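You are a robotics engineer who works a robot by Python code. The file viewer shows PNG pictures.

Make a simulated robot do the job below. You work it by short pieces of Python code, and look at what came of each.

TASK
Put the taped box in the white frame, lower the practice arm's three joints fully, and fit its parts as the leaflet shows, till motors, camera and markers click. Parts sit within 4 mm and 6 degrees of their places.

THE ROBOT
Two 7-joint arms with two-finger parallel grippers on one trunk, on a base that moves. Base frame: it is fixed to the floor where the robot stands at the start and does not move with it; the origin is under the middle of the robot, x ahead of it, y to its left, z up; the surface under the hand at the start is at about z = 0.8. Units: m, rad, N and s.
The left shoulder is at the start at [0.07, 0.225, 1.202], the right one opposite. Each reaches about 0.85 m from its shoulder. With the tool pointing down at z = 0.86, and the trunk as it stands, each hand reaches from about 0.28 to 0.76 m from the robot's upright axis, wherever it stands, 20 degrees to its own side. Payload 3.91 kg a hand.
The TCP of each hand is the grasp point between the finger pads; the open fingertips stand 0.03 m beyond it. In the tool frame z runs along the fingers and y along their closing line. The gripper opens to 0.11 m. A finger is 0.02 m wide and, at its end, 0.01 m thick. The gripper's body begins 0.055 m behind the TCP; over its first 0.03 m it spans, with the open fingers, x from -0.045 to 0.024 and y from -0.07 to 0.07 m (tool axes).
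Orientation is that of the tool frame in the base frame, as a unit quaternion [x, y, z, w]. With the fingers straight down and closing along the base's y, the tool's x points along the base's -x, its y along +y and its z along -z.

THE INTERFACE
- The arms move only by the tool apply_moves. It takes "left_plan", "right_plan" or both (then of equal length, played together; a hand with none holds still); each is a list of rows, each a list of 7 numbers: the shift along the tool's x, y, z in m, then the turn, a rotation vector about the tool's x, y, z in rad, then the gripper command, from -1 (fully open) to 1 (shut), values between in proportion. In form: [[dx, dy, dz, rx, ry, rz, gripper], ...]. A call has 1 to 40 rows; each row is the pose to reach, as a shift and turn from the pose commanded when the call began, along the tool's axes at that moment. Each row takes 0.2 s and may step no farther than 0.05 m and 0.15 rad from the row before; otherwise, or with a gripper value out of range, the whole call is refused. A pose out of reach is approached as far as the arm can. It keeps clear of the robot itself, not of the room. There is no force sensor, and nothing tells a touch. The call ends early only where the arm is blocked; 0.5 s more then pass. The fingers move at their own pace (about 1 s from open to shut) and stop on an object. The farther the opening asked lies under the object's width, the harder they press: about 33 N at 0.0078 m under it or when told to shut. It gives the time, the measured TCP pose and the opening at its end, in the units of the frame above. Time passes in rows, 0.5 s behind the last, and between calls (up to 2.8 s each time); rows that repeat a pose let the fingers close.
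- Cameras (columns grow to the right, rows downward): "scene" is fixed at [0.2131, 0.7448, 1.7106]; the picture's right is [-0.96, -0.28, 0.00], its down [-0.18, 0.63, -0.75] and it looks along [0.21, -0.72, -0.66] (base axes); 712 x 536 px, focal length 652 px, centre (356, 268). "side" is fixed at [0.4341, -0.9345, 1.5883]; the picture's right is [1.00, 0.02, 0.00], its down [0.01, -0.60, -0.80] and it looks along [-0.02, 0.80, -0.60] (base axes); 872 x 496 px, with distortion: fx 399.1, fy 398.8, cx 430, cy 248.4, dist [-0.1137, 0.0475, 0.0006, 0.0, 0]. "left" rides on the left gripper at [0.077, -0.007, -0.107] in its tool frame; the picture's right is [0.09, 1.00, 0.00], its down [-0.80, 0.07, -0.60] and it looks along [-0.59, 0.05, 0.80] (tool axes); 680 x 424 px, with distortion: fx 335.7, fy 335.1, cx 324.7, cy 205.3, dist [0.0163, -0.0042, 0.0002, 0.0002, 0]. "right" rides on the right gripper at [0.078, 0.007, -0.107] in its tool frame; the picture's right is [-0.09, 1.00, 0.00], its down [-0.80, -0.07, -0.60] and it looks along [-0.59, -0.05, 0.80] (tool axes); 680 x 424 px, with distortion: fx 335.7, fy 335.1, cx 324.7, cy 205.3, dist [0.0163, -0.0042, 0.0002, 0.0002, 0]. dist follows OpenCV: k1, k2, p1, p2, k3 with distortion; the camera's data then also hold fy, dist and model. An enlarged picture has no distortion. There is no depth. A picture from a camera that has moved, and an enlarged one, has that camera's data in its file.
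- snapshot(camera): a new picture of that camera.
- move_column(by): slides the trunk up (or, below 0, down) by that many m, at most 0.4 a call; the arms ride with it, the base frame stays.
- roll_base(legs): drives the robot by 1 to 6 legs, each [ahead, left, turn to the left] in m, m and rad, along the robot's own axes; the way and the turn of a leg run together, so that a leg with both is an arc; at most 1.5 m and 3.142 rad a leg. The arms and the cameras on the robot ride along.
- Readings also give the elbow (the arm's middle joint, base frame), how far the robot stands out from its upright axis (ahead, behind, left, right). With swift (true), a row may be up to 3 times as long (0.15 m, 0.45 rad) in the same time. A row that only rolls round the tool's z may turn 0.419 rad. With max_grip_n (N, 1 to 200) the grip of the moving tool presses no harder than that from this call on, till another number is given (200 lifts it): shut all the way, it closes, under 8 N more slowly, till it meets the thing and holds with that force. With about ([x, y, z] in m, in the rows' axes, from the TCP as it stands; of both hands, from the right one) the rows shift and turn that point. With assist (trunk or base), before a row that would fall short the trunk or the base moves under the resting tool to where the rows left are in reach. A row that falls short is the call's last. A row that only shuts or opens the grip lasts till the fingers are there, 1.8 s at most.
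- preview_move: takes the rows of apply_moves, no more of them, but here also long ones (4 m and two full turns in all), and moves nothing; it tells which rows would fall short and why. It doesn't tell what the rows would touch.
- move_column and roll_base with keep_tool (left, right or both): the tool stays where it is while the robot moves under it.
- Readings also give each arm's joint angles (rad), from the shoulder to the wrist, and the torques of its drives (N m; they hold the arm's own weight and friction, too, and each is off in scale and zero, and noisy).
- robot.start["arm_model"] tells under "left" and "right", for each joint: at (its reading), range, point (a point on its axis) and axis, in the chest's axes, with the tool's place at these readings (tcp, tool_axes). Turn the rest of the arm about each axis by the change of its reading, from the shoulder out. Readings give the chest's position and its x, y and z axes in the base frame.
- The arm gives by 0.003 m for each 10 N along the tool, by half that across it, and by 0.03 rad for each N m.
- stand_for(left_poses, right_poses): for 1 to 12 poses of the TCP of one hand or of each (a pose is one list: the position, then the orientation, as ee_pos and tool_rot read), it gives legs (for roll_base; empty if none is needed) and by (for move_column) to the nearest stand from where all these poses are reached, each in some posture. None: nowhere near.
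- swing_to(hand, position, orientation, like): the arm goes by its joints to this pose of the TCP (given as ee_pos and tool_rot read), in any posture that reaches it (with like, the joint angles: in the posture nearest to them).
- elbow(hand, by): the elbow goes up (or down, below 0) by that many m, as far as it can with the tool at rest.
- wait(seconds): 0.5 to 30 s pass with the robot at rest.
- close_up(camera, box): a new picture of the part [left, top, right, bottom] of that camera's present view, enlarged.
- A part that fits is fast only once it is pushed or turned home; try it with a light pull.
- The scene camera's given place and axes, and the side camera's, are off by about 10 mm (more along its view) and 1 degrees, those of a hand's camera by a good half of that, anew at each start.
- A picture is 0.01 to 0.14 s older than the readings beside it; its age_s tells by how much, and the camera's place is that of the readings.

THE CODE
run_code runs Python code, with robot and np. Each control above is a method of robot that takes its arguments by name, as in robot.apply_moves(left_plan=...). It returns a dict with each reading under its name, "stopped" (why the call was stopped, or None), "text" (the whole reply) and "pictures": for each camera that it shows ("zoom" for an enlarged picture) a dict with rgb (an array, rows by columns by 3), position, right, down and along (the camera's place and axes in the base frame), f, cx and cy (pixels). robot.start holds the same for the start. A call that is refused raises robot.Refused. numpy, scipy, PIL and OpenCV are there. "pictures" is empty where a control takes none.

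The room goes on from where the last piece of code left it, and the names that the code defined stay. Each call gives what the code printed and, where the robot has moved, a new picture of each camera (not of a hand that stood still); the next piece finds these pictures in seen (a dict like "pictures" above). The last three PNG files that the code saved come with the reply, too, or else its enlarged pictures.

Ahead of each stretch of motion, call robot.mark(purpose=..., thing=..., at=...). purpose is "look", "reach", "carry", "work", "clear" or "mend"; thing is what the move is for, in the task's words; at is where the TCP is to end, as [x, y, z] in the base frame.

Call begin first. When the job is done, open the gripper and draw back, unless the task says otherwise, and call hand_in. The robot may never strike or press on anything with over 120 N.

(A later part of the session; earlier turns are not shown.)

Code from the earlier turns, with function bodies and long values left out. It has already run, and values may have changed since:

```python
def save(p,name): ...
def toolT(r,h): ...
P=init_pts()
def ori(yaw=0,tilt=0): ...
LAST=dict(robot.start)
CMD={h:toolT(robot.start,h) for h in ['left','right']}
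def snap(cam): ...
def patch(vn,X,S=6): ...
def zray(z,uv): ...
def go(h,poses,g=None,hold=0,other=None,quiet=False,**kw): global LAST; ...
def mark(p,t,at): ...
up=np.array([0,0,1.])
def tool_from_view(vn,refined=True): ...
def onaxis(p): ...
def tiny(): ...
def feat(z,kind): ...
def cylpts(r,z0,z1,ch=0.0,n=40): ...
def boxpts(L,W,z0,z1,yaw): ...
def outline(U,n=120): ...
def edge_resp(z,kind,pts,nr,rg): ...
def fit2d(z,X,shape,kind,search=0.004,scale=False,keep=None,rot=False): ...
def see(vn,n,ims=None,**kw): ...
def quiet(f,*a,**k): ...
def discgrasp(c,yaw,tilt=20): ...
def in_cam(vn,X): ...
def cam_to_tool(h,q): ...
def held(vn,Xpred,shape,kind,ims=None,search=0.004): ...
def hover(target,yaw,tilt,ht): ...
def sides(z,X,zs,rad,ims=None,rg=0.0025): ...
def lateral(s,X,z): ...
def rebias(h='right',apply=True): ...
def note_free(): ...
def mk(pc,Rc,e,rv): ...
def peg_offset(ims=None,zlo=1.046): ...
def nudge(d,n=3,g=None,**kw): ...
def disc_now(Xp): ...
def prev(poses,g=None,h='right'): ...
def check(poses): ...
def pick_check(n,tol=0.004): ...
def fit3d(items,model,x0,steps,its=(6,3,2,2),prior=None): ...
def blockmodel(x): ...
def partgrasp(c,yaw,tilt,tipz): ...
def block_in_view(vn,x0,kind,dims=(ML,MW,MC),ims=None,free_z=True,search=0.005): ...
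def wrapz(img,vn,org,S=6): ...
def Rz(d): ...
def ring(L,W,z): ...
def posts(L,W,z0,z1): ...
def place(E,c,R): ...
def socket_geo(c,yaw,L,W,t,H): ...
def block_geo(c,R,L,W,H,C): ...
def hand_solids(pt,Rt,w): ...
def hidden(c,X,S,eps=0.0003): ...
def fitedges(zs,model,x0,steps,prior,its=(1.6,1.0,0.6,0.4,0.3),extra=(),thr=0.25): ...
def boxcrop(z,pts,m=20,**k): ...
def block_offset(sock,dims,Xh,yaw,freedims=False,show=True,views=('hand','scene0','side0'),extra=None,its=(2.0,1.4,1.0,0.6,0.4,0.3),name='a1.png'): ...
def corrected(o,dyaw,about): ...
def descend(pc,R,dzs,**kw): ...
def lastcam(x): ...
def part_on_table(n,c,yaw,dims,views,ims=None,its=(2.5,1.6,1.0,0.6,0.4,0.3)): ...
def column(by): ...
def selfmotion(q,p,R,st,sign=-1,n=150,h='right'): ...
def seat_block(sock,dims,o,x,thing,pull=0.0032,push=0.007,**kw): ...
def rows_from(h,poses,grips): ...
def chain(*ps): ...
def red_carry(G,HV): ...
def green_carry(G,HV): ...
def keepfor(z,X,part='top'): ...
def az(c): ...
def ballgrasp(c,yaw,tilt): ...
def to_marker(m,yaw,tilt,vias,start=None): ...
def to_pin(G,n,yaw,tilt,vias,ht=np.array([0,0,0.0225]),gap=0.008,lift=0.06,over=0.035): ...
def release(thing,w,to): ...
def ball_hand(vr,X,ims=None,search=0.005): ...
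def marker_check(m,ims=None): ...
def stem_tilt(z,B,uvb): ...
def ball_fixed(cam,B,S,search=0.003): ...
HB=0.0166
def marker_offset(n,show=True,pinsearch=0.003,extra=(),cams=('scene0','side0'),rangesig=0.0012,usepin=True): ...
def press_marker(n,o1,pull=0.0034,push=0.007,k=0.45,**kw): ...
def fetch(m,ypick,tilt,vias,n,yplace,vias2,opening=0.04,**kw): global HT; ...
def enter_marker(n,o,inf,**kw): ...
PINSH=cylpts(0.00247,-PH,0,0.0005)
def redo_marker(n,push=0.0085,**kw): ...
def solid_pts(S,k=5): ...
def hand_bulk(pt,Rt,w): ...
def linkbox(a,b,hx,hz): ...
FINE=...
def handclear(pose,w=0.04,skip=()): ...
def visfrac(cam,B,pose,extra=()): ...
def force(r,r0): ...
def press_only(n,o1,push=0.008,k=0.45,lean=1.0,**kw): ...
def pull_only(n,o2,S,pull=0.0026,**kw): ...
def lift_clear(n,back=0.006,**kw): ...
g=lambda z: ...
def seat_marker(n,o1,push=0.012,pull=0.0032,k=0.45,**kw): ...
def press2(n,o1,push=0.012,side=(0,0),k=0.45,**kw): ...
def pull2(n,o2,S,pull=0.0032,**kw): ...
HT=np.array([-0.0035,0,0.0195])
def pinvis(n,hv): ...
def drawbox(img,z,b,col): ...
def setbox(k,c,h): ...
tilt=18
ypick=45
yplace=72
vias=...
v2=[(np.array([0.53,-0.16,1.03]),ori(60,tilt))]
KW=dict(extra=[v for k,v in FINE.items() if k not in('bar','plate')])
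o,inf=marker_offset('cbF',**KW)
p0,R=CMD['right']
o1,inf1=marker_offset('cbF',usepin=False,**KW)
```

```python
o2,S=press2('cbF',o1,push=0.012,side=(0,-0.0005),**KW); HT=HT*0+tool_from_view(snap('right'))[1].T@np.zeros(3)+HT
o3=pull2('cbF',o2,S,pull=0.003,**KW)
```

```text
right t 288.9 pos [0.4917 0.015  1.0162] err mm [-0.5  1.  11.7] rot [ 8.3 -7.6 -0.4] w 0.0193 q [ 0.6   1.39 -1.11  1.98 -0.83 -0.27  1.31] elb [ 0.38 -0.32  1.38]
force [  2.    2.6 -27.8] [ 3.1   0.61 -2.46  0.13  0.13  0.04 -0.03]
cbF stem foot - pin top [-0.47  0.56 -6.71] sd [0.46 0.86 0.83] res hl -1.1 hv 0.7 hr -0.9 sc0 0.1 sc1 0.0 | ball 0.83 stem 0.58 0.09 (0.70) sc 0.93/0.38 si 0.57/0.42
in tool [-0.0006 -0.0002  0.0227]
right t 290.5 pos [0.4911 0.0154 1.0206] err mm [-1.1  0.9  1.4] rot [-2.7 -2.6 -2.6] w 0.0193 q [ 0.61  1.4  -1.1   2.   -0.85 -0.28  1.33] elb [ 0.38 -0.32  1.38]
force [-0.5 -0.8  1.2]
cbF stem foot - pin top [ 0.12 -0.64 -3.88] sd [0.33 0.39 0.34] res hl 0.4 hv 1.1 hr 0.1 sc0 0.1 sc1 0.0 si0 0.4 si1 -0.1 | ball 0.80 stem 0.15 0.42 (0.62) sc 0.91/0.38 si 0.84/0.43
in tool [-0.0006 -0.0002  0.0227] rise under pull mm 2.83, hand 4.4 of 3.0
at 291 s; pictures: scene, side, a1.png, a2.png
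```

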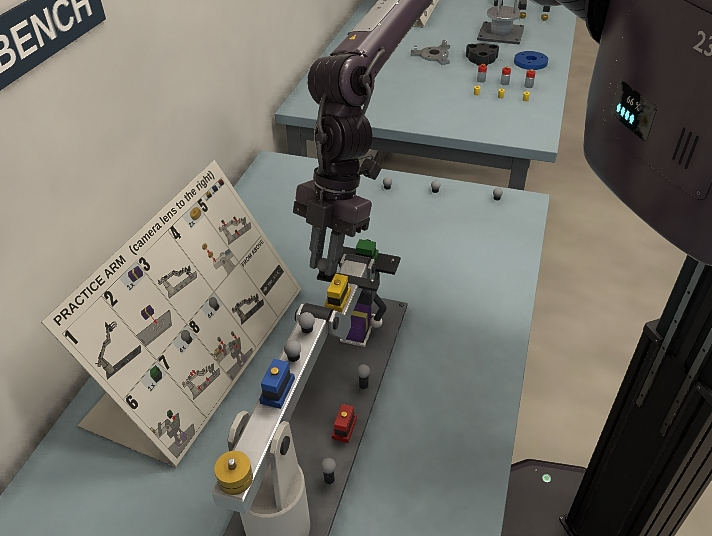

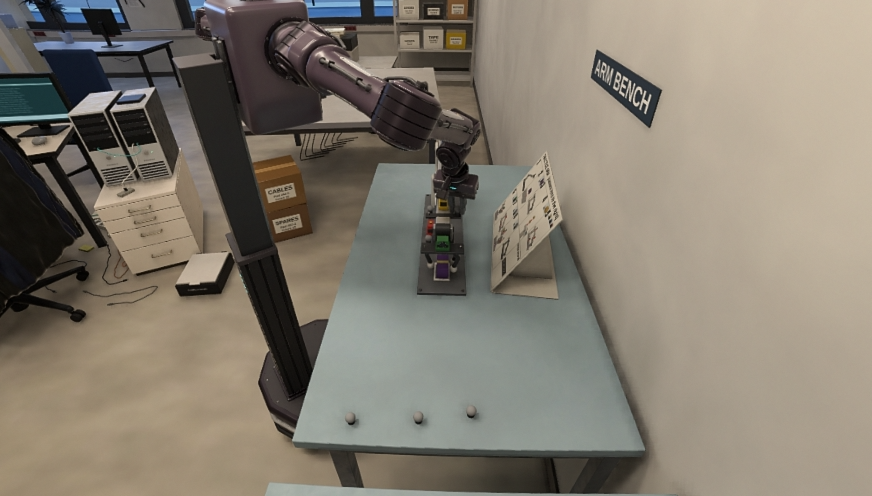

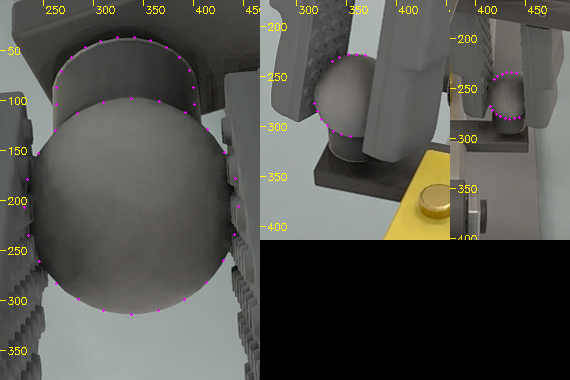

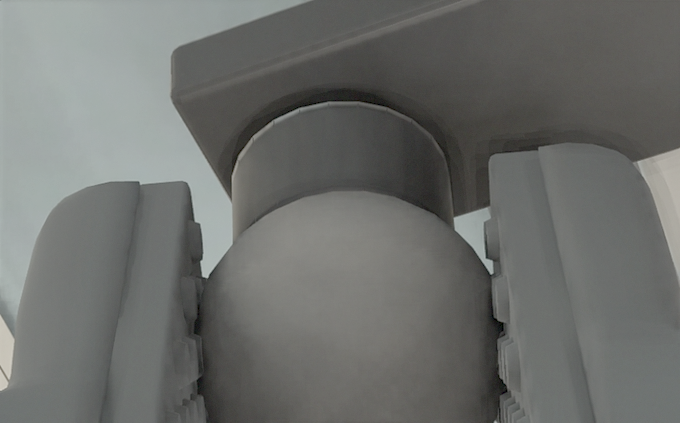

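```python
def enter2(n,o,inf,k=0.75,**kw):
    if np.abs(o[:2]).max()>0.0015:
        p0,R=CMD['right']; pc=p0-np.array([o[0],o[1],0])*0.8; dz=max(0.0005,o[2]-0.006)
        go('right',[(p0+(pc-p0)*s-up*dz*t,R) for s,t in [(.6,.35),(1,.7),(1,1)]],quiet=True); o,inf=marker_offset(n,**kw)
        if np.abs(o[:2]).max()>0.0018: raise RuntimeError('not lined up')
    if np.abs(inf['stem']).max()>0.9: raise RuntimeError('marker tilted')
    p0,R=CMD['right']; pc=p0-np.array([o[0],o[1],0])*k; g_=o[2]
    descend(pc,R,[g_*0.35,g_*0.7,g_,g_+0.0018,g_+0.0035])
    o1,inf1=marker_offset(n,usepin=False,**kw)
    if o1[2]>-0.0016 or np.abs(inf1['stem']).max()>1.0: print('on the tip?',o1); raise RuntimeError('did not slide on')
    return o1
o,inf=lift_clear('cbF',back=0.0001,**KW)
o1=enter2('cbF',o,inf,**KW); o2,S=press2('cbF',o1,push=0.0135,side=(-0.0005,-0.001),**KW)
```

```text
right t 292.4 pos [0.4925 0.0138 1.0304] err mm [ 0.3 -0.7  0.7] rot [-2.7 -2.6 -2.6] w 0.0193 q [ 0.61  1.41 -1.09  2.02 -0.87 -0.26  1.35] elb [ 0.38 -0.32  1.38]
cbF stem foot - pin top [ 0.27 -1.9   5.91] sd [0.12 0.25 0.26] res hl -0.0 hv -0.1 hr -1.5 sc0 0.1 sc1 0.1 si0 0.1 si1 0.2 | ball 0.79 stem 0.42 0.31 (0.64) pin 1.00 sc 0.96/0.40 si 0.75/0.42
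cbF stem foot - pin top [0.23 0.41 5.15] sd [0.13 0.25 0.27] res hl 0.0 hv 0.1 hr 0.7 sc0 0.0 sc1 0.0 si0 0.5 si1 -0.2 | ball 0.80 stem -0.03 0.43 (0.61) pin 1.00 sc 0.95/0.36 si 0.69/0.47
right t 294.4 pos [0.4915 0.0166 1.0201] err mm [-0.3  0.9 -0.4] rot [-2.7 -2.6 -2.6] w 0.0193 q [ 0.6   1.39 -1.09  2.01 -0.86 -0.28  1.34] elb [ 0.38 -0.32  1.38]
cbF stem foot - pin top [-0.65  0.05 -2.99] sd [0.46 0.86 0.83] res hl 0.6 hv -0.2 hr -0.9 sc0 -0.1 sc1 0.0 | ball 0.80 stem -0.04 0.41 (0.59) sc 0.98/0.38 si 0.58/0.43
right t 295.7 pos [0.492  0.0154 1.0157] err mm [ 0.4  0.7 12.5] rot [  8.6 -14.7  -1.5] w 0.0194 q [ 0.58  1.38 -1.1   1.99 -0.82 -0.28  1.31] elb [ 0.38 -0.32  1.38]
force [  0.5   4.3 -33.5] [ 3.98  0.06 -2.77  0.25  0.02 -0.09 -0.03]
cbF stem foot - pin top [-0.3  -0.33 -7.63] sd [0.46 0.86 0.83] res hl 0.8 hv -0.5 hr 0.1 sc0 -0.1 sc1 0.0 | ball 0.81 stem 0.56 0.16 (0.75) sc 0.94/0.39 si 0.57/0.42
in tool [-0.0007 -0.0002  0.0227]
at 296 s; pictures: scene, right, side, a1.png, a2.png
```

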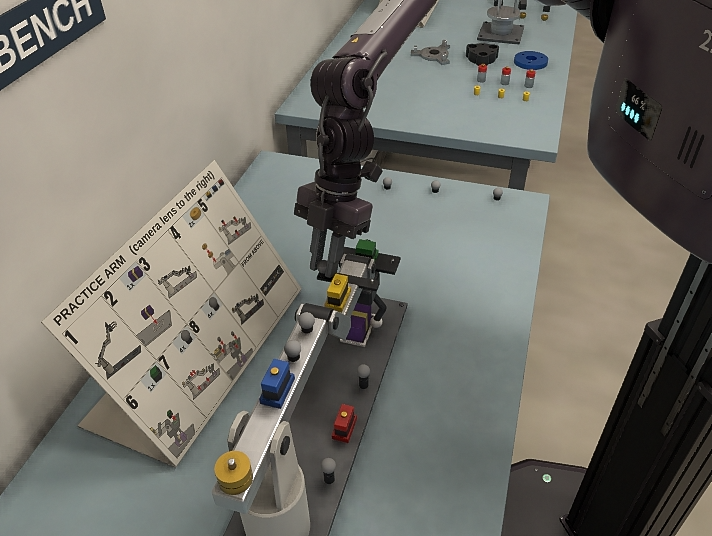

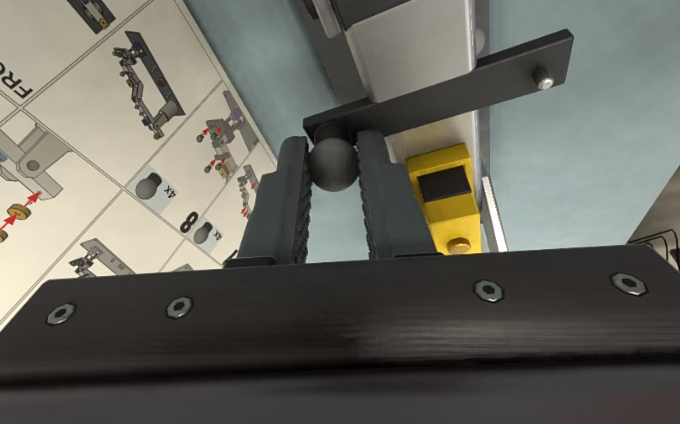

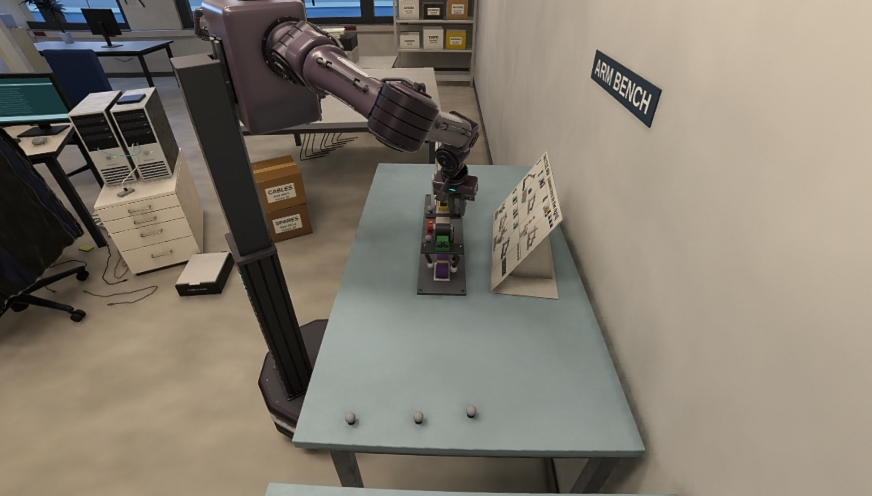

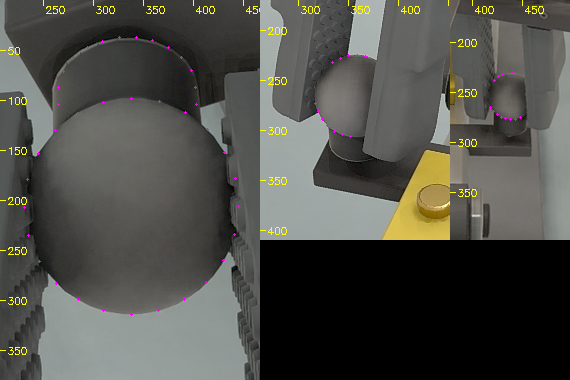

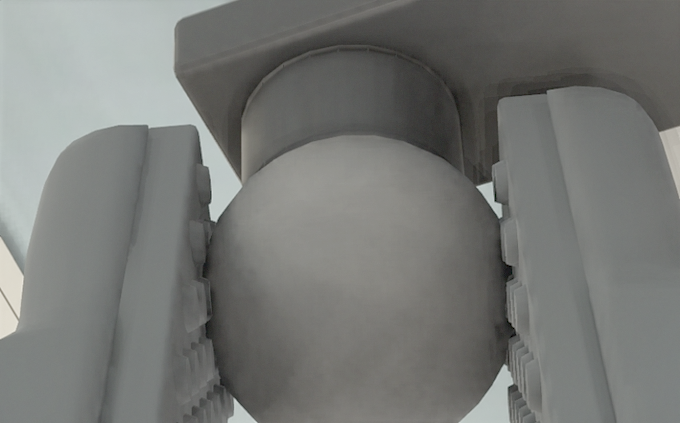

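```python
p0,R=CMD['right']; descend(p0,R,[0.0013,0.0025]); print(force(LAST,S[3])[0])
o2,i2=marker_offset('cbF',show=False,usepin=False,**KW); print(i2['ht'])
o3=pull2('cbF',o2,S,pull=0.0028,**KW)
```

```text
right t 296.3 pos [0.492  0.0154 1.0155] err mm [ 0.4  0.7 14.8] rot [ 11.3 -15.2  -1.4] w 0.0194 q [ 0.58  1.39 -1.1   1.99 -0.82 -0.28  1.31] elb [ 0.38 -0.32  1.38]
[  1.5   4.5 -38.6]
cbF stem foot - pin top [-0.27 -0.   -7.36] sd [0.33 0.4  0.36] res hl 0.4 hv 0.3 hr -1.5 sc0 -0.0 sc1 0.1 si0 -0.0 si1 -0.1 | ball 0.79 stem 0.51 0.18 (0.68) sc 0.98/0.40 si 0.66/0.42
[-0.0007 -0.0002  0.0226]
right t 297.6 pos [0.4923 0.0156 1.0198] err mm [ 0.2 -0.1  1.5] rot [ 1.6 -2.3  0.5] w 0.0193 q [ 0.59  1.39 -1.09  2.   -0.85 -0.28  1.33] elb [ 0.38 -0.32  1.38]
force [-0.6 -0.7  2.2]
cbF stem foot - pin top [-0.13  0.95 -4.46] sd [0.46 0.86 0.83] res hl -1.1 hv 0.7 hr -0.4 sc0 0.1 sc1 0.0 | ball 0.82 stem 0.10 0.45 (0.64) sc 0.96/0.38 si 0.58/0.43
in tool [-0.0008 -0.0002  0.0225] rise under pull mm 2.91, hand 4.3 of 2.8
at 298 s; pictures: scene, side, a1.png, a2.png
```

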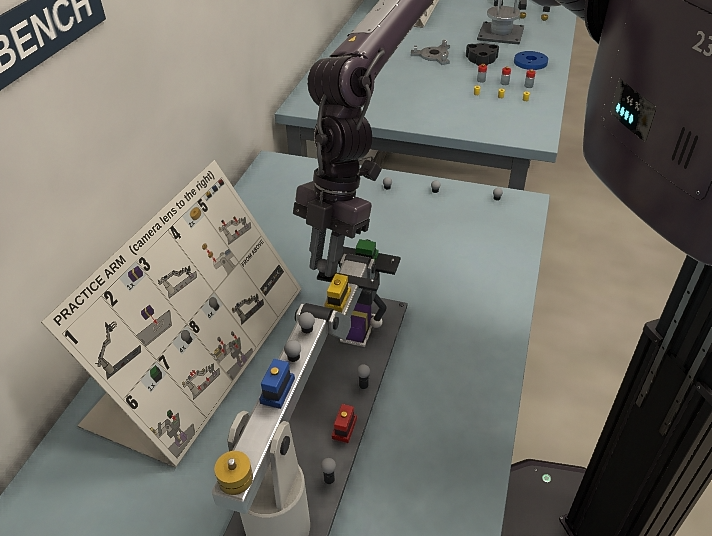

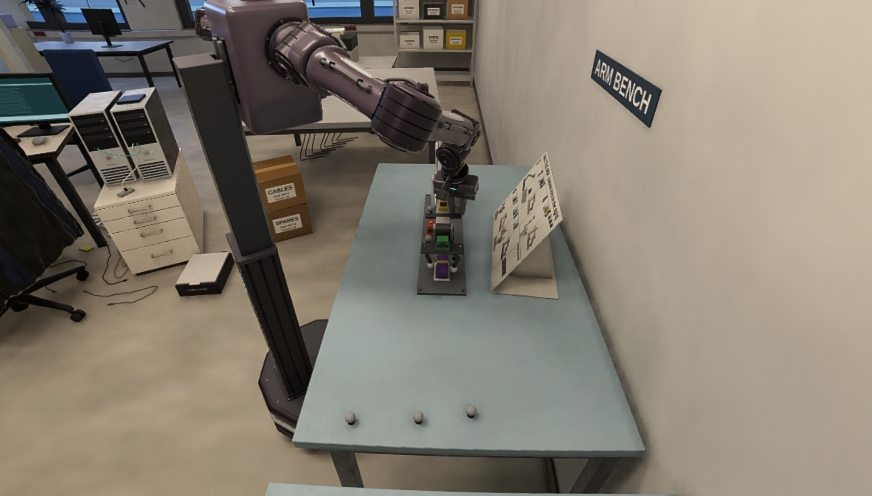

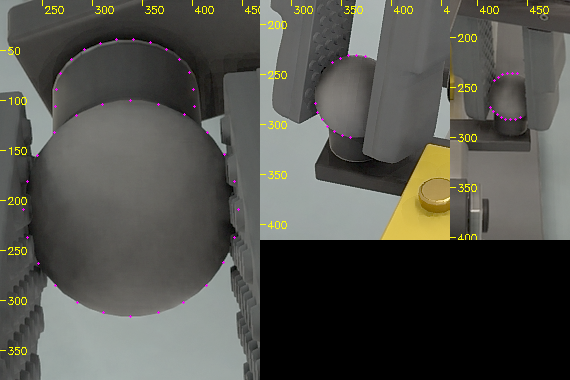

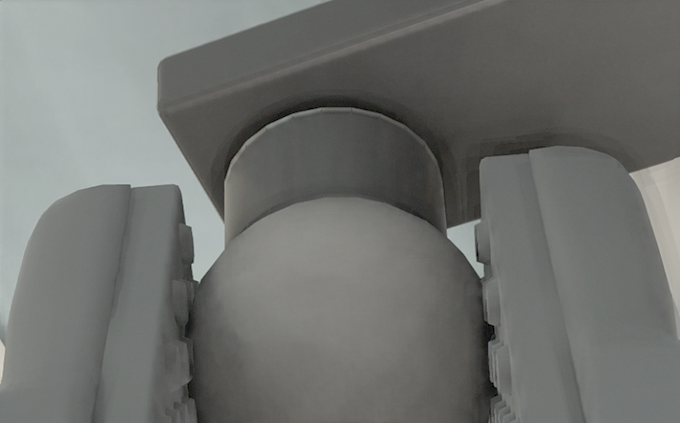

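```python
def ballz(n,zg):
    pt,Rt=toolT(LAST,'right'); S=hand_bulk(pt,Rt,LAST['right_grip_width'])+KW.get('extra',[]); bf=ball_fixed('scene0',P[n]+up*(HB+zg),S,0.003); c,d=zray(bf['z'],bf['uv'])
    s=np.linalg.lstsq(np.c_[d,-up],P[n]-c,rcond=None)[0]; return round(1000*(s[1]-HB),2),round(bf['inl'],2)
def pinz(n):
    z=patch('scene0',P[n]); b=fit2d(z,P[n],PINSH,'any',0.003); c,d=zray(z,b['uv']); s=np.linalg.lstsq(np.c_[d,-up],P[n]-c,rcond=None)[0]; return round(1000*s[1],2),round(b['inl'],2)
print('now',ballz('cbF',-0.004),pinz('cbN'),pinz('ppN'))
o,inf=lift_clear('cbF',back=0.0001,**KW)
o1=enter2('cbF',o,inf,**KW); o2,S=press2('cbF',o1,push=0.009,side=(0,-0.0005),**KW)
print('pressed',ballz('cbF',-0.007),pinz('cbN'),pinz('ppN'))
p,R,d,r0=S; go('right',[(p+d*.55,R),(p+d*.28,R),(p+d*.1,R),(p+up*0.0003,R),(p+up*0.001,R),(p+up*0.0014,R)]); print('force',force(LAST,r0)[0])
print('pulled',ballz('cbF',-0.006),pinz('cbN'),pinz('ppN'))
z=patch(snap('right'),P['cbF'],6); save(np.clip(255*(z['rgb']/255.)**0.5,0,255).astype(np.uint8),'a3.png')
```

```text
now (np.float64(-5.37), 0.89) (np.float64(0.15), 0.77) (np.float64(0.33), 0.89)
right t 299.4 pos [0.4914 0.0151 1.0282] err mm [-0.7 -0.6 -0.6] rot [-2.3 -0.3  0.6] w 0.0193 q [ 0.6   1.4  -1.07  2.02 -0.88 -0.27  1.35] elb [ 0.38 -0.32  1.38]
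cbF stem foot - pin top [ 0.25 -0.52  5.62] sd [0.12 0.25 0.27] res hl 0.0 hv 0.1 hr -0.4 sc0 0.0 sc1 0.0 si0 0.2 si1 -0.2 | ball 0.82 stem -0.02 0.45 (0.59) pin 1.00 sc 0.88/0.40 si 0.80/0.41
right t 300.8 pos [0.4908 0.0154 1.0199] err mm [-1.1 -0.7  0.2] rot [-2.3 -0.3  0.6] w 0.0193 q [ 0.58  1.39 -1.08  2.   -0.86 -0.28  1.33] elb [ 0.38 -0.32  1.37]
cbF stem foot - pin top [-0.3  -0.03 -3.29] sd [0.34 0.4  0.35] res hl 0.4 hv 1.2 hr -1.4 sc0 -0.0 sc1 0.1 si0 0.0 si1 -0.2 | ball 0.84 stem -0.18 0.43 (0.61) sc 0.96/0.38 si 0.71/0.43
right t 301.9 pos [0.4924 0.0149 1.0176] err mm [ 0.4 -0.7 10.4] rot [ 1.4 -4.9 -1.5] w 0.0193 q [ 0.57  1.38 -1.08  1.98 -0.84 -0.28  1.31] elb [ 0.38 -0.32  1.38]
force [  2.5   4.7 -23.9] [ 2.17  0.08 -1.34 -0.35 -0.01  0.13 -0.15]
cbF stem foot - pin top [-0.19 -0.27 -7.47] sd [0.46 0.86 0.83] res hl 0.3 hv -0.2 hr -0.2 sc0 -0.0 sc1 0.0 | ball 0.83 stem 0.50 0.15 (0.73) sc 0.98/0.38 si 0.55/0.43
in tool [-0.0008 -0.0002  0.0225]
pressed (np.float64(-7.26), 0.8) (np.float64(0.09), 0.78) (np.float64(0.28), 0.92)
right t 303.4 pos [0.4922 0.0161 1.018 ] err mm [ 0.2  0.  -1. ] rot [-0.9 -1.7 -1.2] w 0.0193 q [ 0.58  1.39 -1.07  2.   -0.86 -0.28  1.33] elb [ 0.38 -0.32  1.38]
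force [ 0.9  2.  -0.8]
pulled (np.float64(-4.21), 0.84) (np.float64(0.13), 0.71) (np.float64(0.29), 0.92)
at 303 s; pictures: scene, side, a1.png, a2.png, a3.png
```

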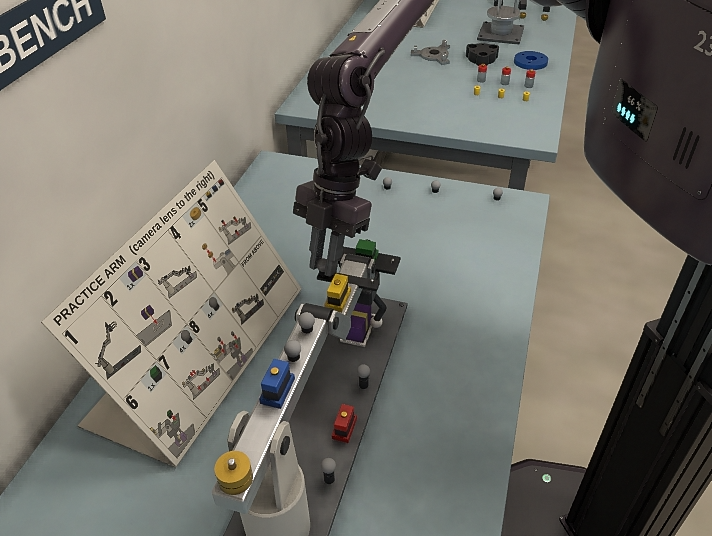

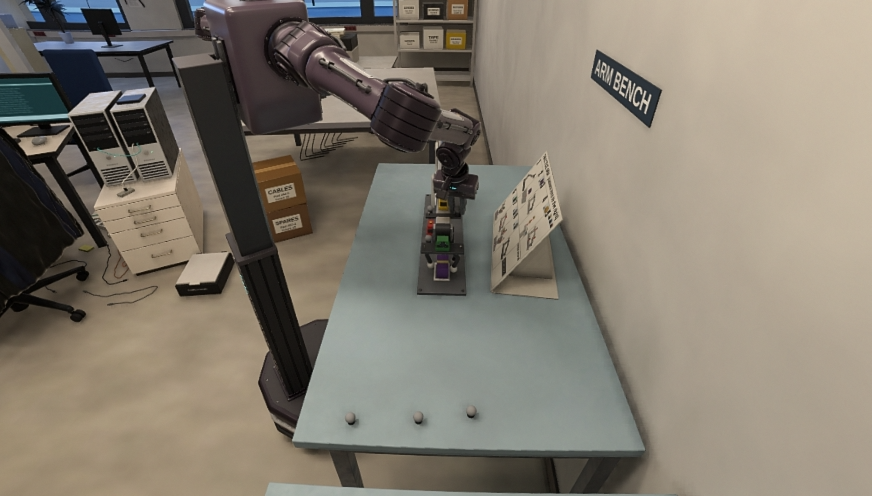

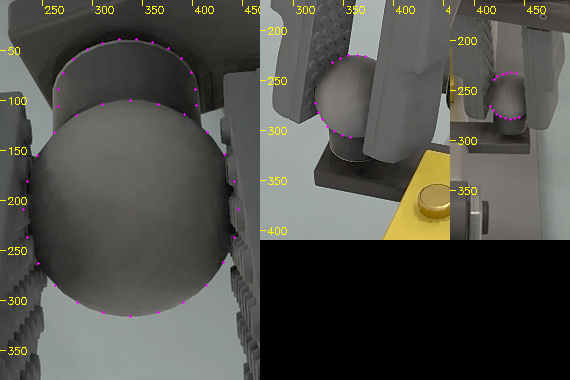

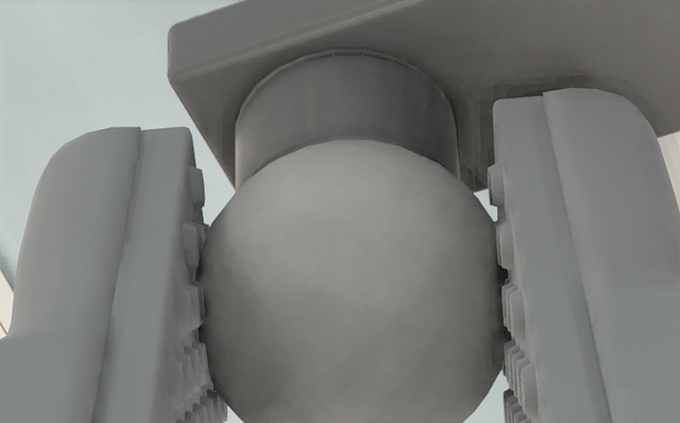

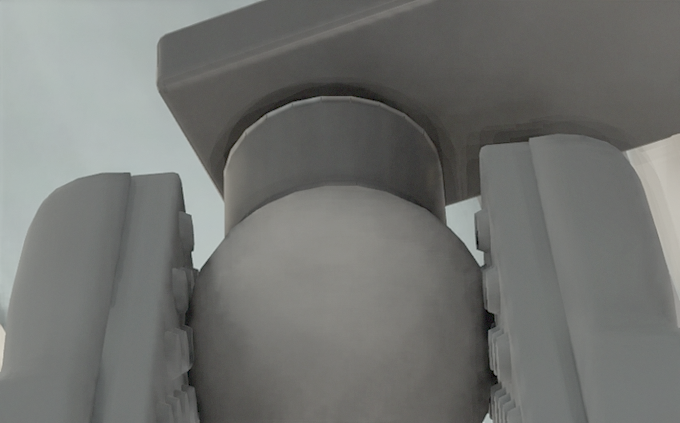

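```python
o,inf=lift_clear('cbF',back=0.0001,**KW)
o1=enter2('cbF',o,inf,**KW); zb=ballz('cbF',o1[2]); zseat=CMD['right'][0][2]-(zb[0]+7.26)/1000; print('entered',zb,'seat cmd z',zseat)
o2,S=press2('cbF',o1,push=0.007,side=(0,0),k=0.2,**KW)
zp=ballz('cbF',-0.007); print('pressed',zp)
p,R,d,r0=S; p=np.array([p[0],p[1],1.0162])
go('right',[(p+d*.55,R),(p+d*.25,R),(p+d*.05,R),(p+up*0.0006,R),(p+up*0.0011,R)]); print('force',force(LAST,r0)[0],'pulled',ballz('cbF',-0.0068))
z=patch(snap('right'),P['cbF'],6); save(np.clip(255*(z['rgb']/255.)**0.5,0,255).astype(np.uint8),'a3.png')
```

```text
right t 305.4 pos [0.492  0.0164 1.0295] err mm [-0.   0.3  0. ] rot [-1.1 -1.9  0.4] w 0.0193 q [ 0.58  1.4  -1.05  2.02 -0.88 -0.27  1.35] elb [ 0.38 -0.32  1.38]
cbF stem foot - pin top [0.1  0.64 5.43] sd [0.13 0.25 0.27] res hl 0.0 hv 0.1 hr -0.4 sc0 0.0 sc1 0.0 si0 0.3 si1 -0.2 | ball 0.84 stem 0.04 0.46 (0.52) pin 0.98 sc 0.96/0.36 si 0.77/0.50
right t 306.7 pos [0.492  0.0155 1.0204] err mm [ 0.1 -0.1 -0.2] rot [-0.9 -1.7 -1.2] w 0.0193 q [ 0.57  1.39 -1.06  2.   -0.86 -0.28  1.33] elb [ 0.38 -0.32  1.38]
cbF stem foot - pin top [-0.25  0.84 -1.77] sd [0.46 0.86 0.83] res hl 0.4 hv -0.2 hr 0.1 sc0 -0.0 sc1 -0.0 | ball 0.81 stem 0.11 0.45 (0.62) sc 0.96/0.38 si 0.55/0.43
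entered (np.float64(-2.55), 0.96) seat cmd z 1.0158568719494194
right t 308.0 pos [0.4911 0.015  1.0161] err mm [-0.9 -0.4  6.5] rot [ 3.  -3.7 -1.3] w 0.0193 q [ 0.56  1.38 -1.07  1.99 -0.84 -0.28  1.31] elb [ 0.38 -0.32  1.38]
force [  2.2   3.1 -21.3] [ 2.31 -0.   -1.42 -0.27 -0.03  0.09 -0.1 ]
cbF stem foot - pin top [-0.1  -0.18 -7.45] sd [0.33 0.39 0.34] res hl 0.1 hv 2.3 hr -1.2 sc0 0.1 sc1 0.1 si0 0.3 si1 -0.3 | ball 0.83 stem 0.51 0.09 (0.75) sc 0.91/0.38 si 0.89/0.43
in tool [-0.0008 -0.0002  0.0225]
pressed (np.float64(-7.28), 0.96)
right t 309.6 pos [0.4912 0.0151 1.0161] err mm [-0.8 -0.3 -1.2] rot [ 0.5 -0.3 -2.1] w 0.0193 q [ 0.56  1.38 -1.06  2.   -0.85 -0.28  1.32] elb [ 0.38 -0.32  1.38]
force [-1.8 -1.7  8.2] pulled (np.float64(-7.31), 0.93)
at 310 s; pictures: scene, right, side, a1.png, a2.png, a3.png
```

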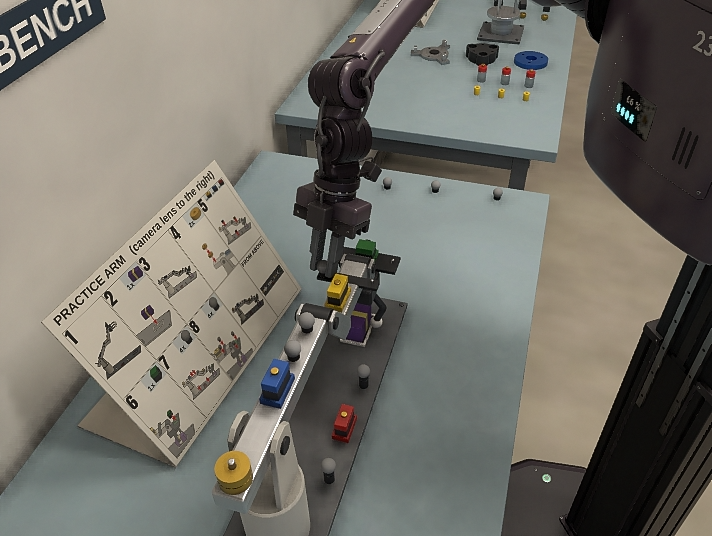

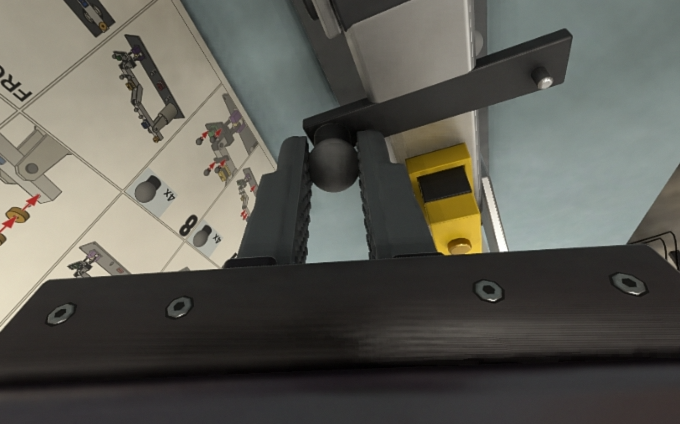

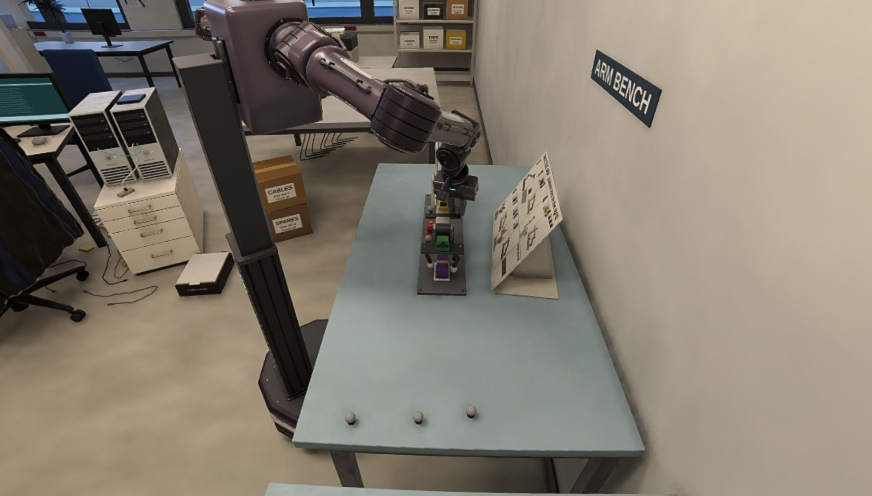

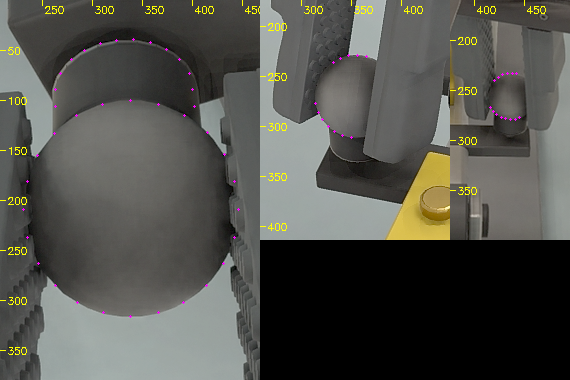

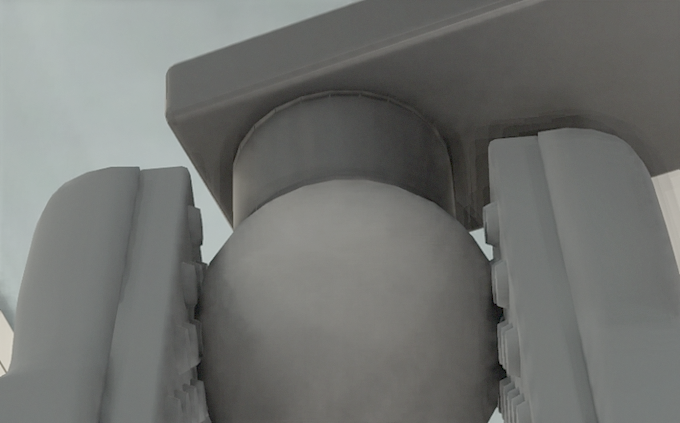

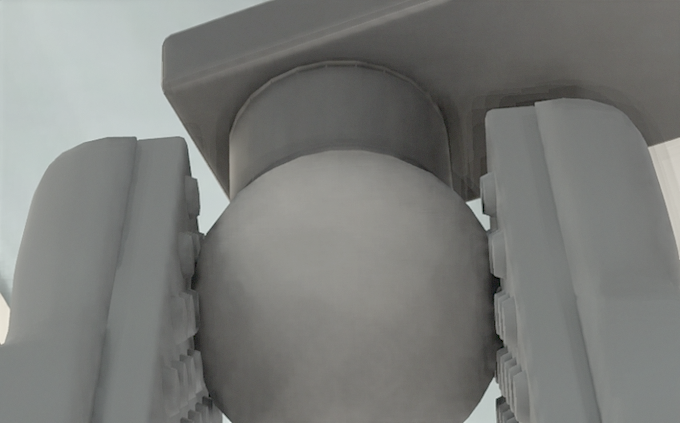

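```python
go('right',[(p+up*0.0017,R),(p+up*0.0022,R)]); print('force',force(LAST,r0)[0],'pulled',ballz('cbF',-0.0068),pinz('cbN'),pinz('ppN')); tiny()
```

```text
right t 310.9 pos [0.4927 0.0153 1.0196] err mm [ 0.7 -0.1  1.2] rot [-2.3 -0.3  0.6] w 0.0193 q [ 0.56  1.39 -1.06  2.   -0.86 -0.28  1.33] elb [ 0.38 -0.32  1.38]
force [ 0.2 -0.2 -0.5] pulled (np.float64(-4.19), 0.84) (np.float64(0.16), 0.71) (np.float64(0.21), 0.95)
at 311 s; pictures: scene, side, t.png
```

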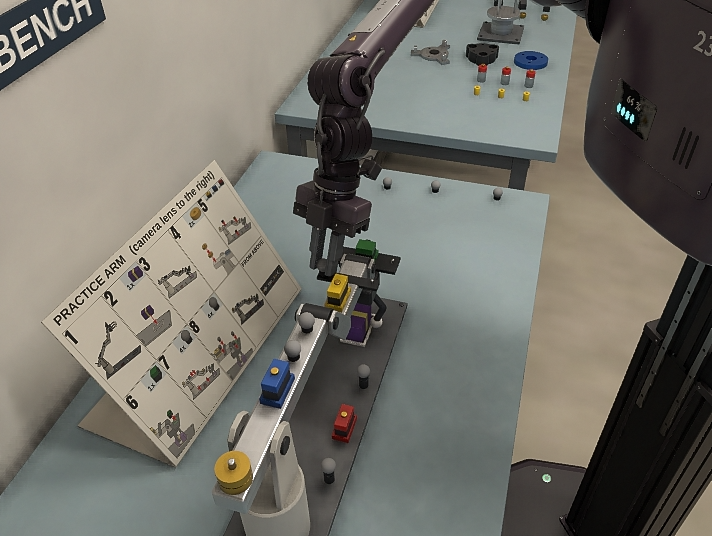

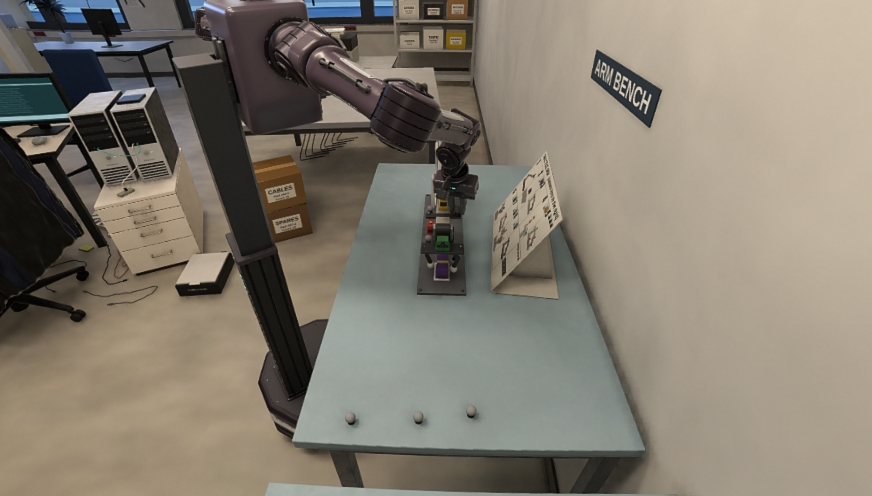

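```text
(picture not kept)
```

```python
def lift_short(n,**kw):
    p0,R=CMD['right']; mark('mend','marker',p0+0.01*up)
    descend(p0,R,[-0.006,-0.015,-0.021,-0.018,-0.013,-0.0105])
    return marker_offset(n,**kw)
def click(n,o1,zs=-7.2,push=0.007,pull=0.0009,k=0.2):
    zb=ballz(n,o1[2]); p0,R=CMD['right']; r0=LAST; p=p0-np.array([o1[0],o1[1],0])*k; gap=(zb[0]-zs)/1000; p=p-gap*up
    mark('work','marker',p)
    descend(p,R,[-gap*.4,push*.15,push*.45,push*.75,push],quiet=True); F=force(LAST,r0)[0]; zp=ballz(n,zs/1000); p=p+up*np.clip(zp[0]-zs,-1,1)/1000
    print('entered',zb,'pressed',zp,'force',F,'seat cmd',p)
    if F[2]>-12 or zp[0]>zs+1.2: raise RuntimeError('not home')
    descend(p,R,[push*.5,push*.2,0,-pull*.6,-pull],quiet=True); F=force(LAST,r0)[0]; z3=ballz(n,zs/1000)
    print('pulled',z3,'rise %.2f'%(z3[0]-zp[0]),'force',F)
    z=patch(snap('right'),P[n],6); save(np.clip(255*(z['rgb']/255.)**0.5,0,255).astype(np.uint8),'a2.png')
    return p,r0,zp
o,inf=lift_short('cbF',**KW)
o1=enter2('cbF',o,inf,**KW); CL=click('cbF',o1,zs=-7.28)
```

```text
right t 312.3 pos [0.4925 0.0145 1.029 ] err mm [ 0.5 -0.9  0.1] rot [-2.3 -0.3  0.6] w 0.0193 q [ 0.57  1.4  -1.04  2.02 -0.88 -0.27  1.35] elb [ 0.38 -0.32  1.38]
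cbF stem foot - pin top [ 0.15 -0.61  5.82] sd [0.12 0.25 0.26] res hl -0.0 hv 0.0 hr -0.6 sc0 0.1 sc1 0.0 si0 0.3 si1 0.0 | ball 0.81 stem 0.06 0.46 (0.61) pin 1.00 sc 0.94/0.38 si 0.80/0.43
right t 313.8 pos [0.4907 0.0154 1.0202] err mm [-1.2 -0.5  0.6] rot [-2.7 -3.   0.2] w 0.0193 q [ 0.56  1.39 -1.05  2.   -0.86 -0.28  1.33] elb [ 0.38 -0.32  1.38]
cbF stem foot - pin top [ 0.07 -0.67 -4.48] sd [0.46 0.86 0.83] res hl 0.3 hv -0.1 hr -0.8 sc0 -0.0 sc1 0.0 | ball 0.83 stem 0.12 0.44 (0.71) sc 0.93/0.38 si 0.55/0.43
entered (np.float64(-3.85), 0.95) pressed (np.float64(-7.35), 0.9) force [  1.7   5.5 -22.6] seat cmd [0.4919 0.016  1.0161]
pulled (np.float64(-7.34), 0.94) rise 0.01 force [-0.2  0.7  1.5]
at 316 s; pictures: scene, side, a1.png, a2.png
```

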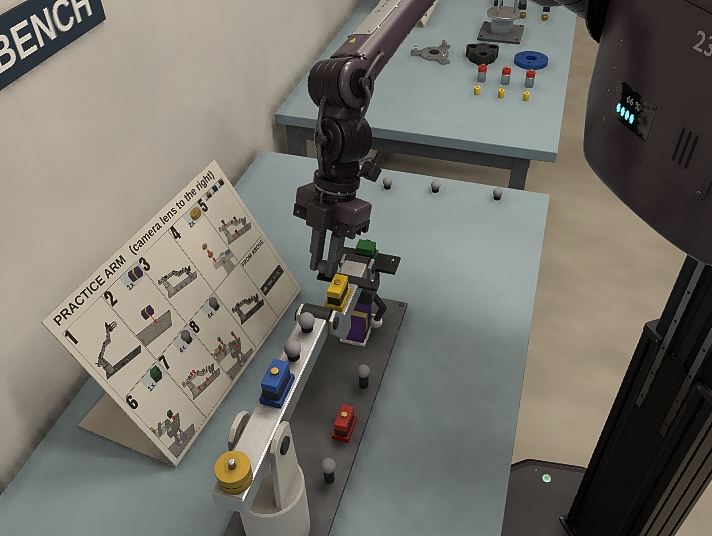

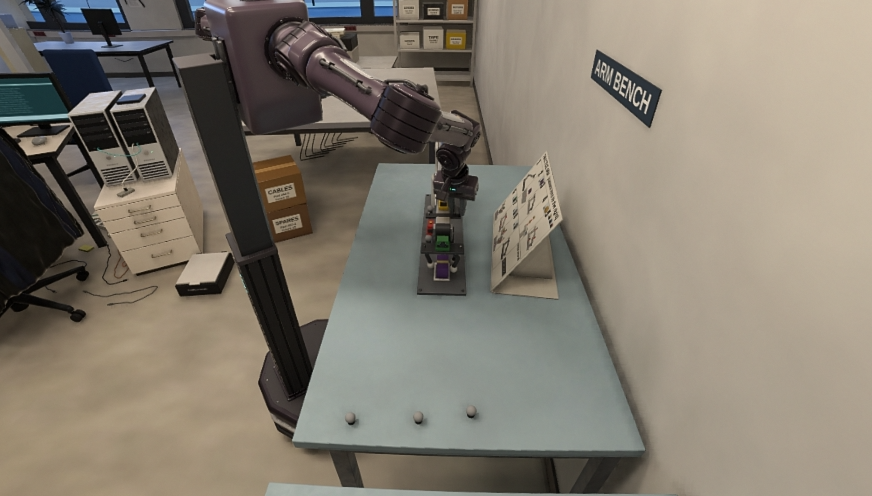

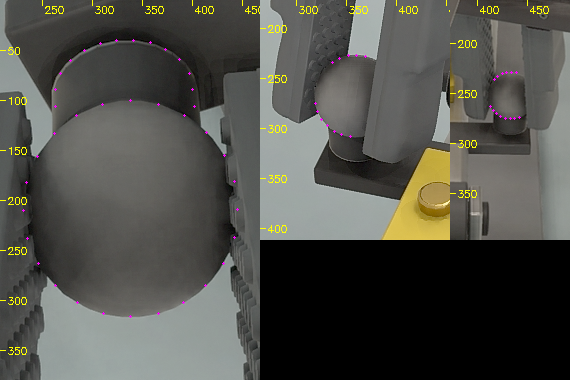

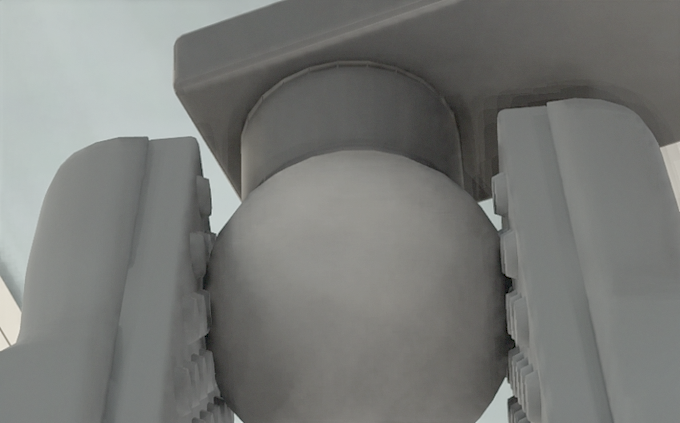

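```python
def ht_now():
    vr=snap('right'); pt,Rt=tool_from_view(vr); B,b=ball_hand(vr,pt+Rt@HT,None,0.005); return Rt.T@(B-pt),round(b['inl'],2)
def slip_pull(n,zp,r0,lift=0.003,hold=4):
    p0,R=CMD['right']; h0=ht_now()
    go('right',[(p0,R)]*hold+[(p0+up*lift*s,R) for s in(.35,.7,1)],max_grip_n=3)
    z3=ballz(n,zp[0]/1000); h1=ht_now(); print('ball',z3,'rise %.2f'%(z3[0]-zp[0]),'in tool before',h0,'after',h1,'force',force(LAST,r0)[0])
    z=patch(snap('right'),P[n],6); save(np.clip(255*(z['rgb']/255.)**0.5,0,255).astype(np.uint8),'a2.png')
slip_pull('cbF',CL[2],CL[1])
```

```text
right t 317.9 pos [0.4924 0.0167 1.0203] err mm [0.5 0.7 0.3] rot [-2.  -0.1 -1. ] w 0.0205 q [ 0.56  1.38 -1.05  2.   -0.87 -0.28  1.33] elb [ 0.38 -0.32  1.37]
ball (np.float64(-4.07), 0.9) rise 3.28 in tool before (array([-0.0008, -0.0002,  0.0224]), 0.83) after (array([-0.0003, -0.0003,  0.0228]), 0.89) force [0.9 0.6 0.1]
at 318 s; pictures: scene, right, side, a2.png
```

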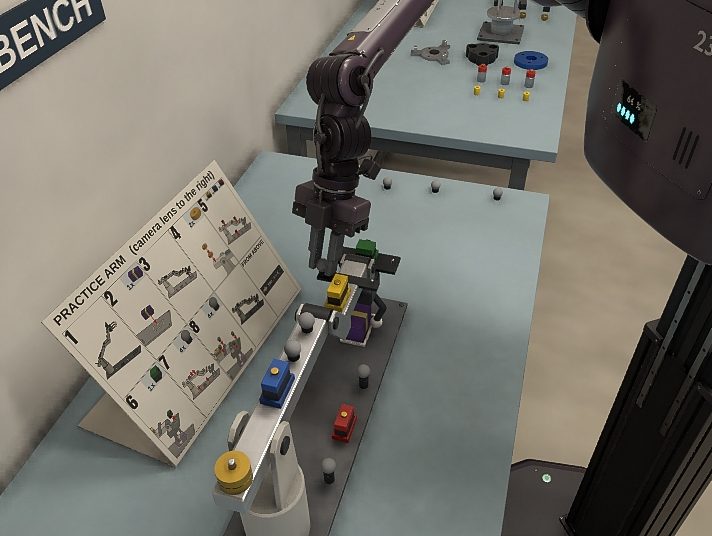

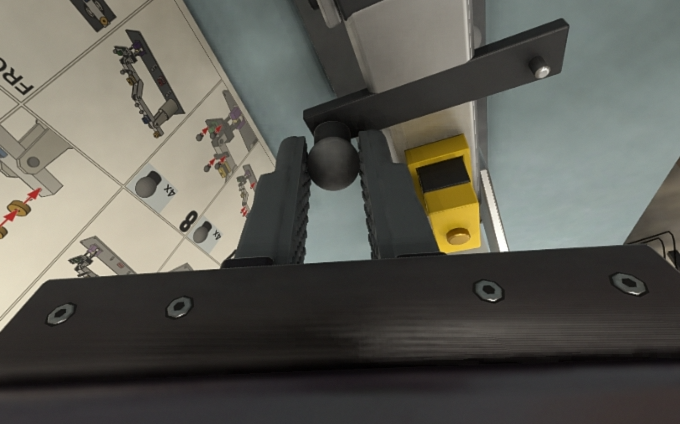

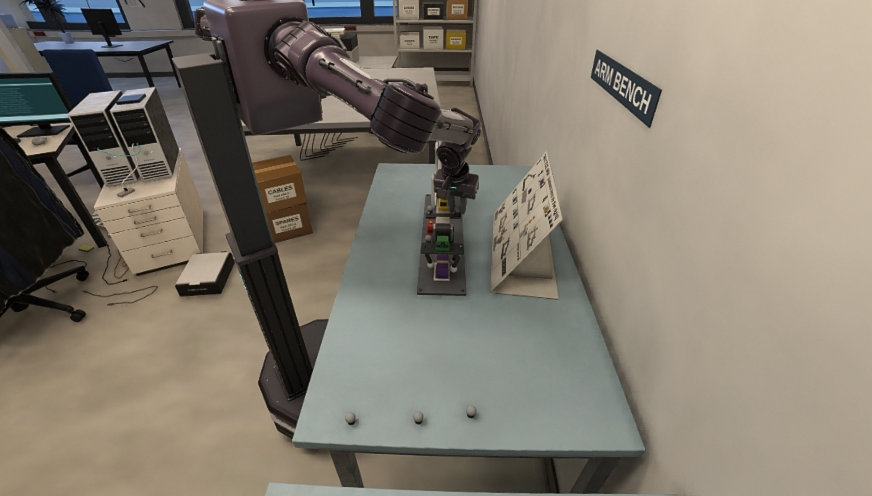

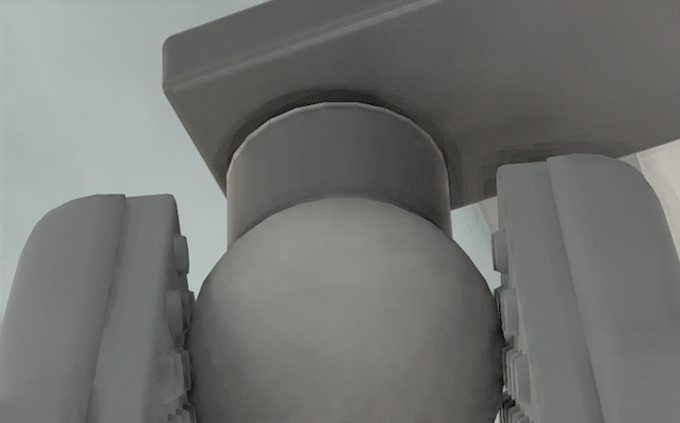

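```python
p0,R=CMD['right']; mark('mend','marker',p0+0.01*up); HT=np.array([-0.0004,0,0.0227])
descend(p0,R,[-0.005,-0.014,-0.021,-0.018,-0.013,-0.0105],max_grip_n=200)
o,inf=marker_offset('cbF',**KW); print(inf['ht'])
o1=enter2('cbF',o,inf,**KW); CL=click('cbF',o1,zs=-7.3,pull=0.0009)
```

```text
right t 319.5 pos [0.4913 0.0145 1.0292] err mm [-0.6 -1.5 -1.3] rot [-3.2  1.5 -0.8] w 0.0196 q [ 0.57  1.4  -1.03  2.02 -0.89 -0.27  1.35] elb [ 0.38 -0.32  1.38]
cbF stem foot - pin top [ 0.04 -0.69  5.89] sd [0.13 0.27 0.31] res hl -0.0 hv 0.0 hr 0.1 sc0 0.1 sc1 -0.0 | ball 0.81 stem 0.27 0.76 (0.59) pin 0.87 sc 0.95/0.34 si 0.54/0.49
[-0.0003 -0.0003  0.0228]
right t 320.7 pos [0.4913 0.0151 1.0243] err mm [-0.5 -1.4  3.2] rot [-1.1 -1.4 -2.3] w 0.0196 q [ 0.56  1.39 -1.04  2.01 -0.87 -0.28  1.34] elb [ 0.38 -0.32  1.38]
cbF stem foot - pin top [-0.68 -0.35  0.39] sd [0.33 0.4  0.35] res hl -0.2 hv 0.4 hr -1.2 sc0 0.1 sc1 0.1 si0 0.1 si1 -0.0 | ball 0.82 stem 0.40 0.76 (0.61) sc 0.93/0.38 si 0.74/0.46
on the tip? [-0.0007 -0.0003  0.0004]
Traceback (most recent call last):
  File "code136", line 4, in <module>
    o1=enter2('cbF',o,inf,**KW); CL=click('cbF',o1,zs=-7.3,pull=0.0009)
  File "code129", line 10, in enter2
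    if o1[2]>-0.0016 or np.abs(inf1['stem']).max()>1.0: print('on the tip?',o1); raise RuntimeError('did not slide on')
                                                                                 ^^^^^^^^^^^^^^^^^^^^^^^^^^^^^^^^^^^^^^
RuntimeError: did not slide on
at 321 s; pictures: scene, right, side, a1.png
```

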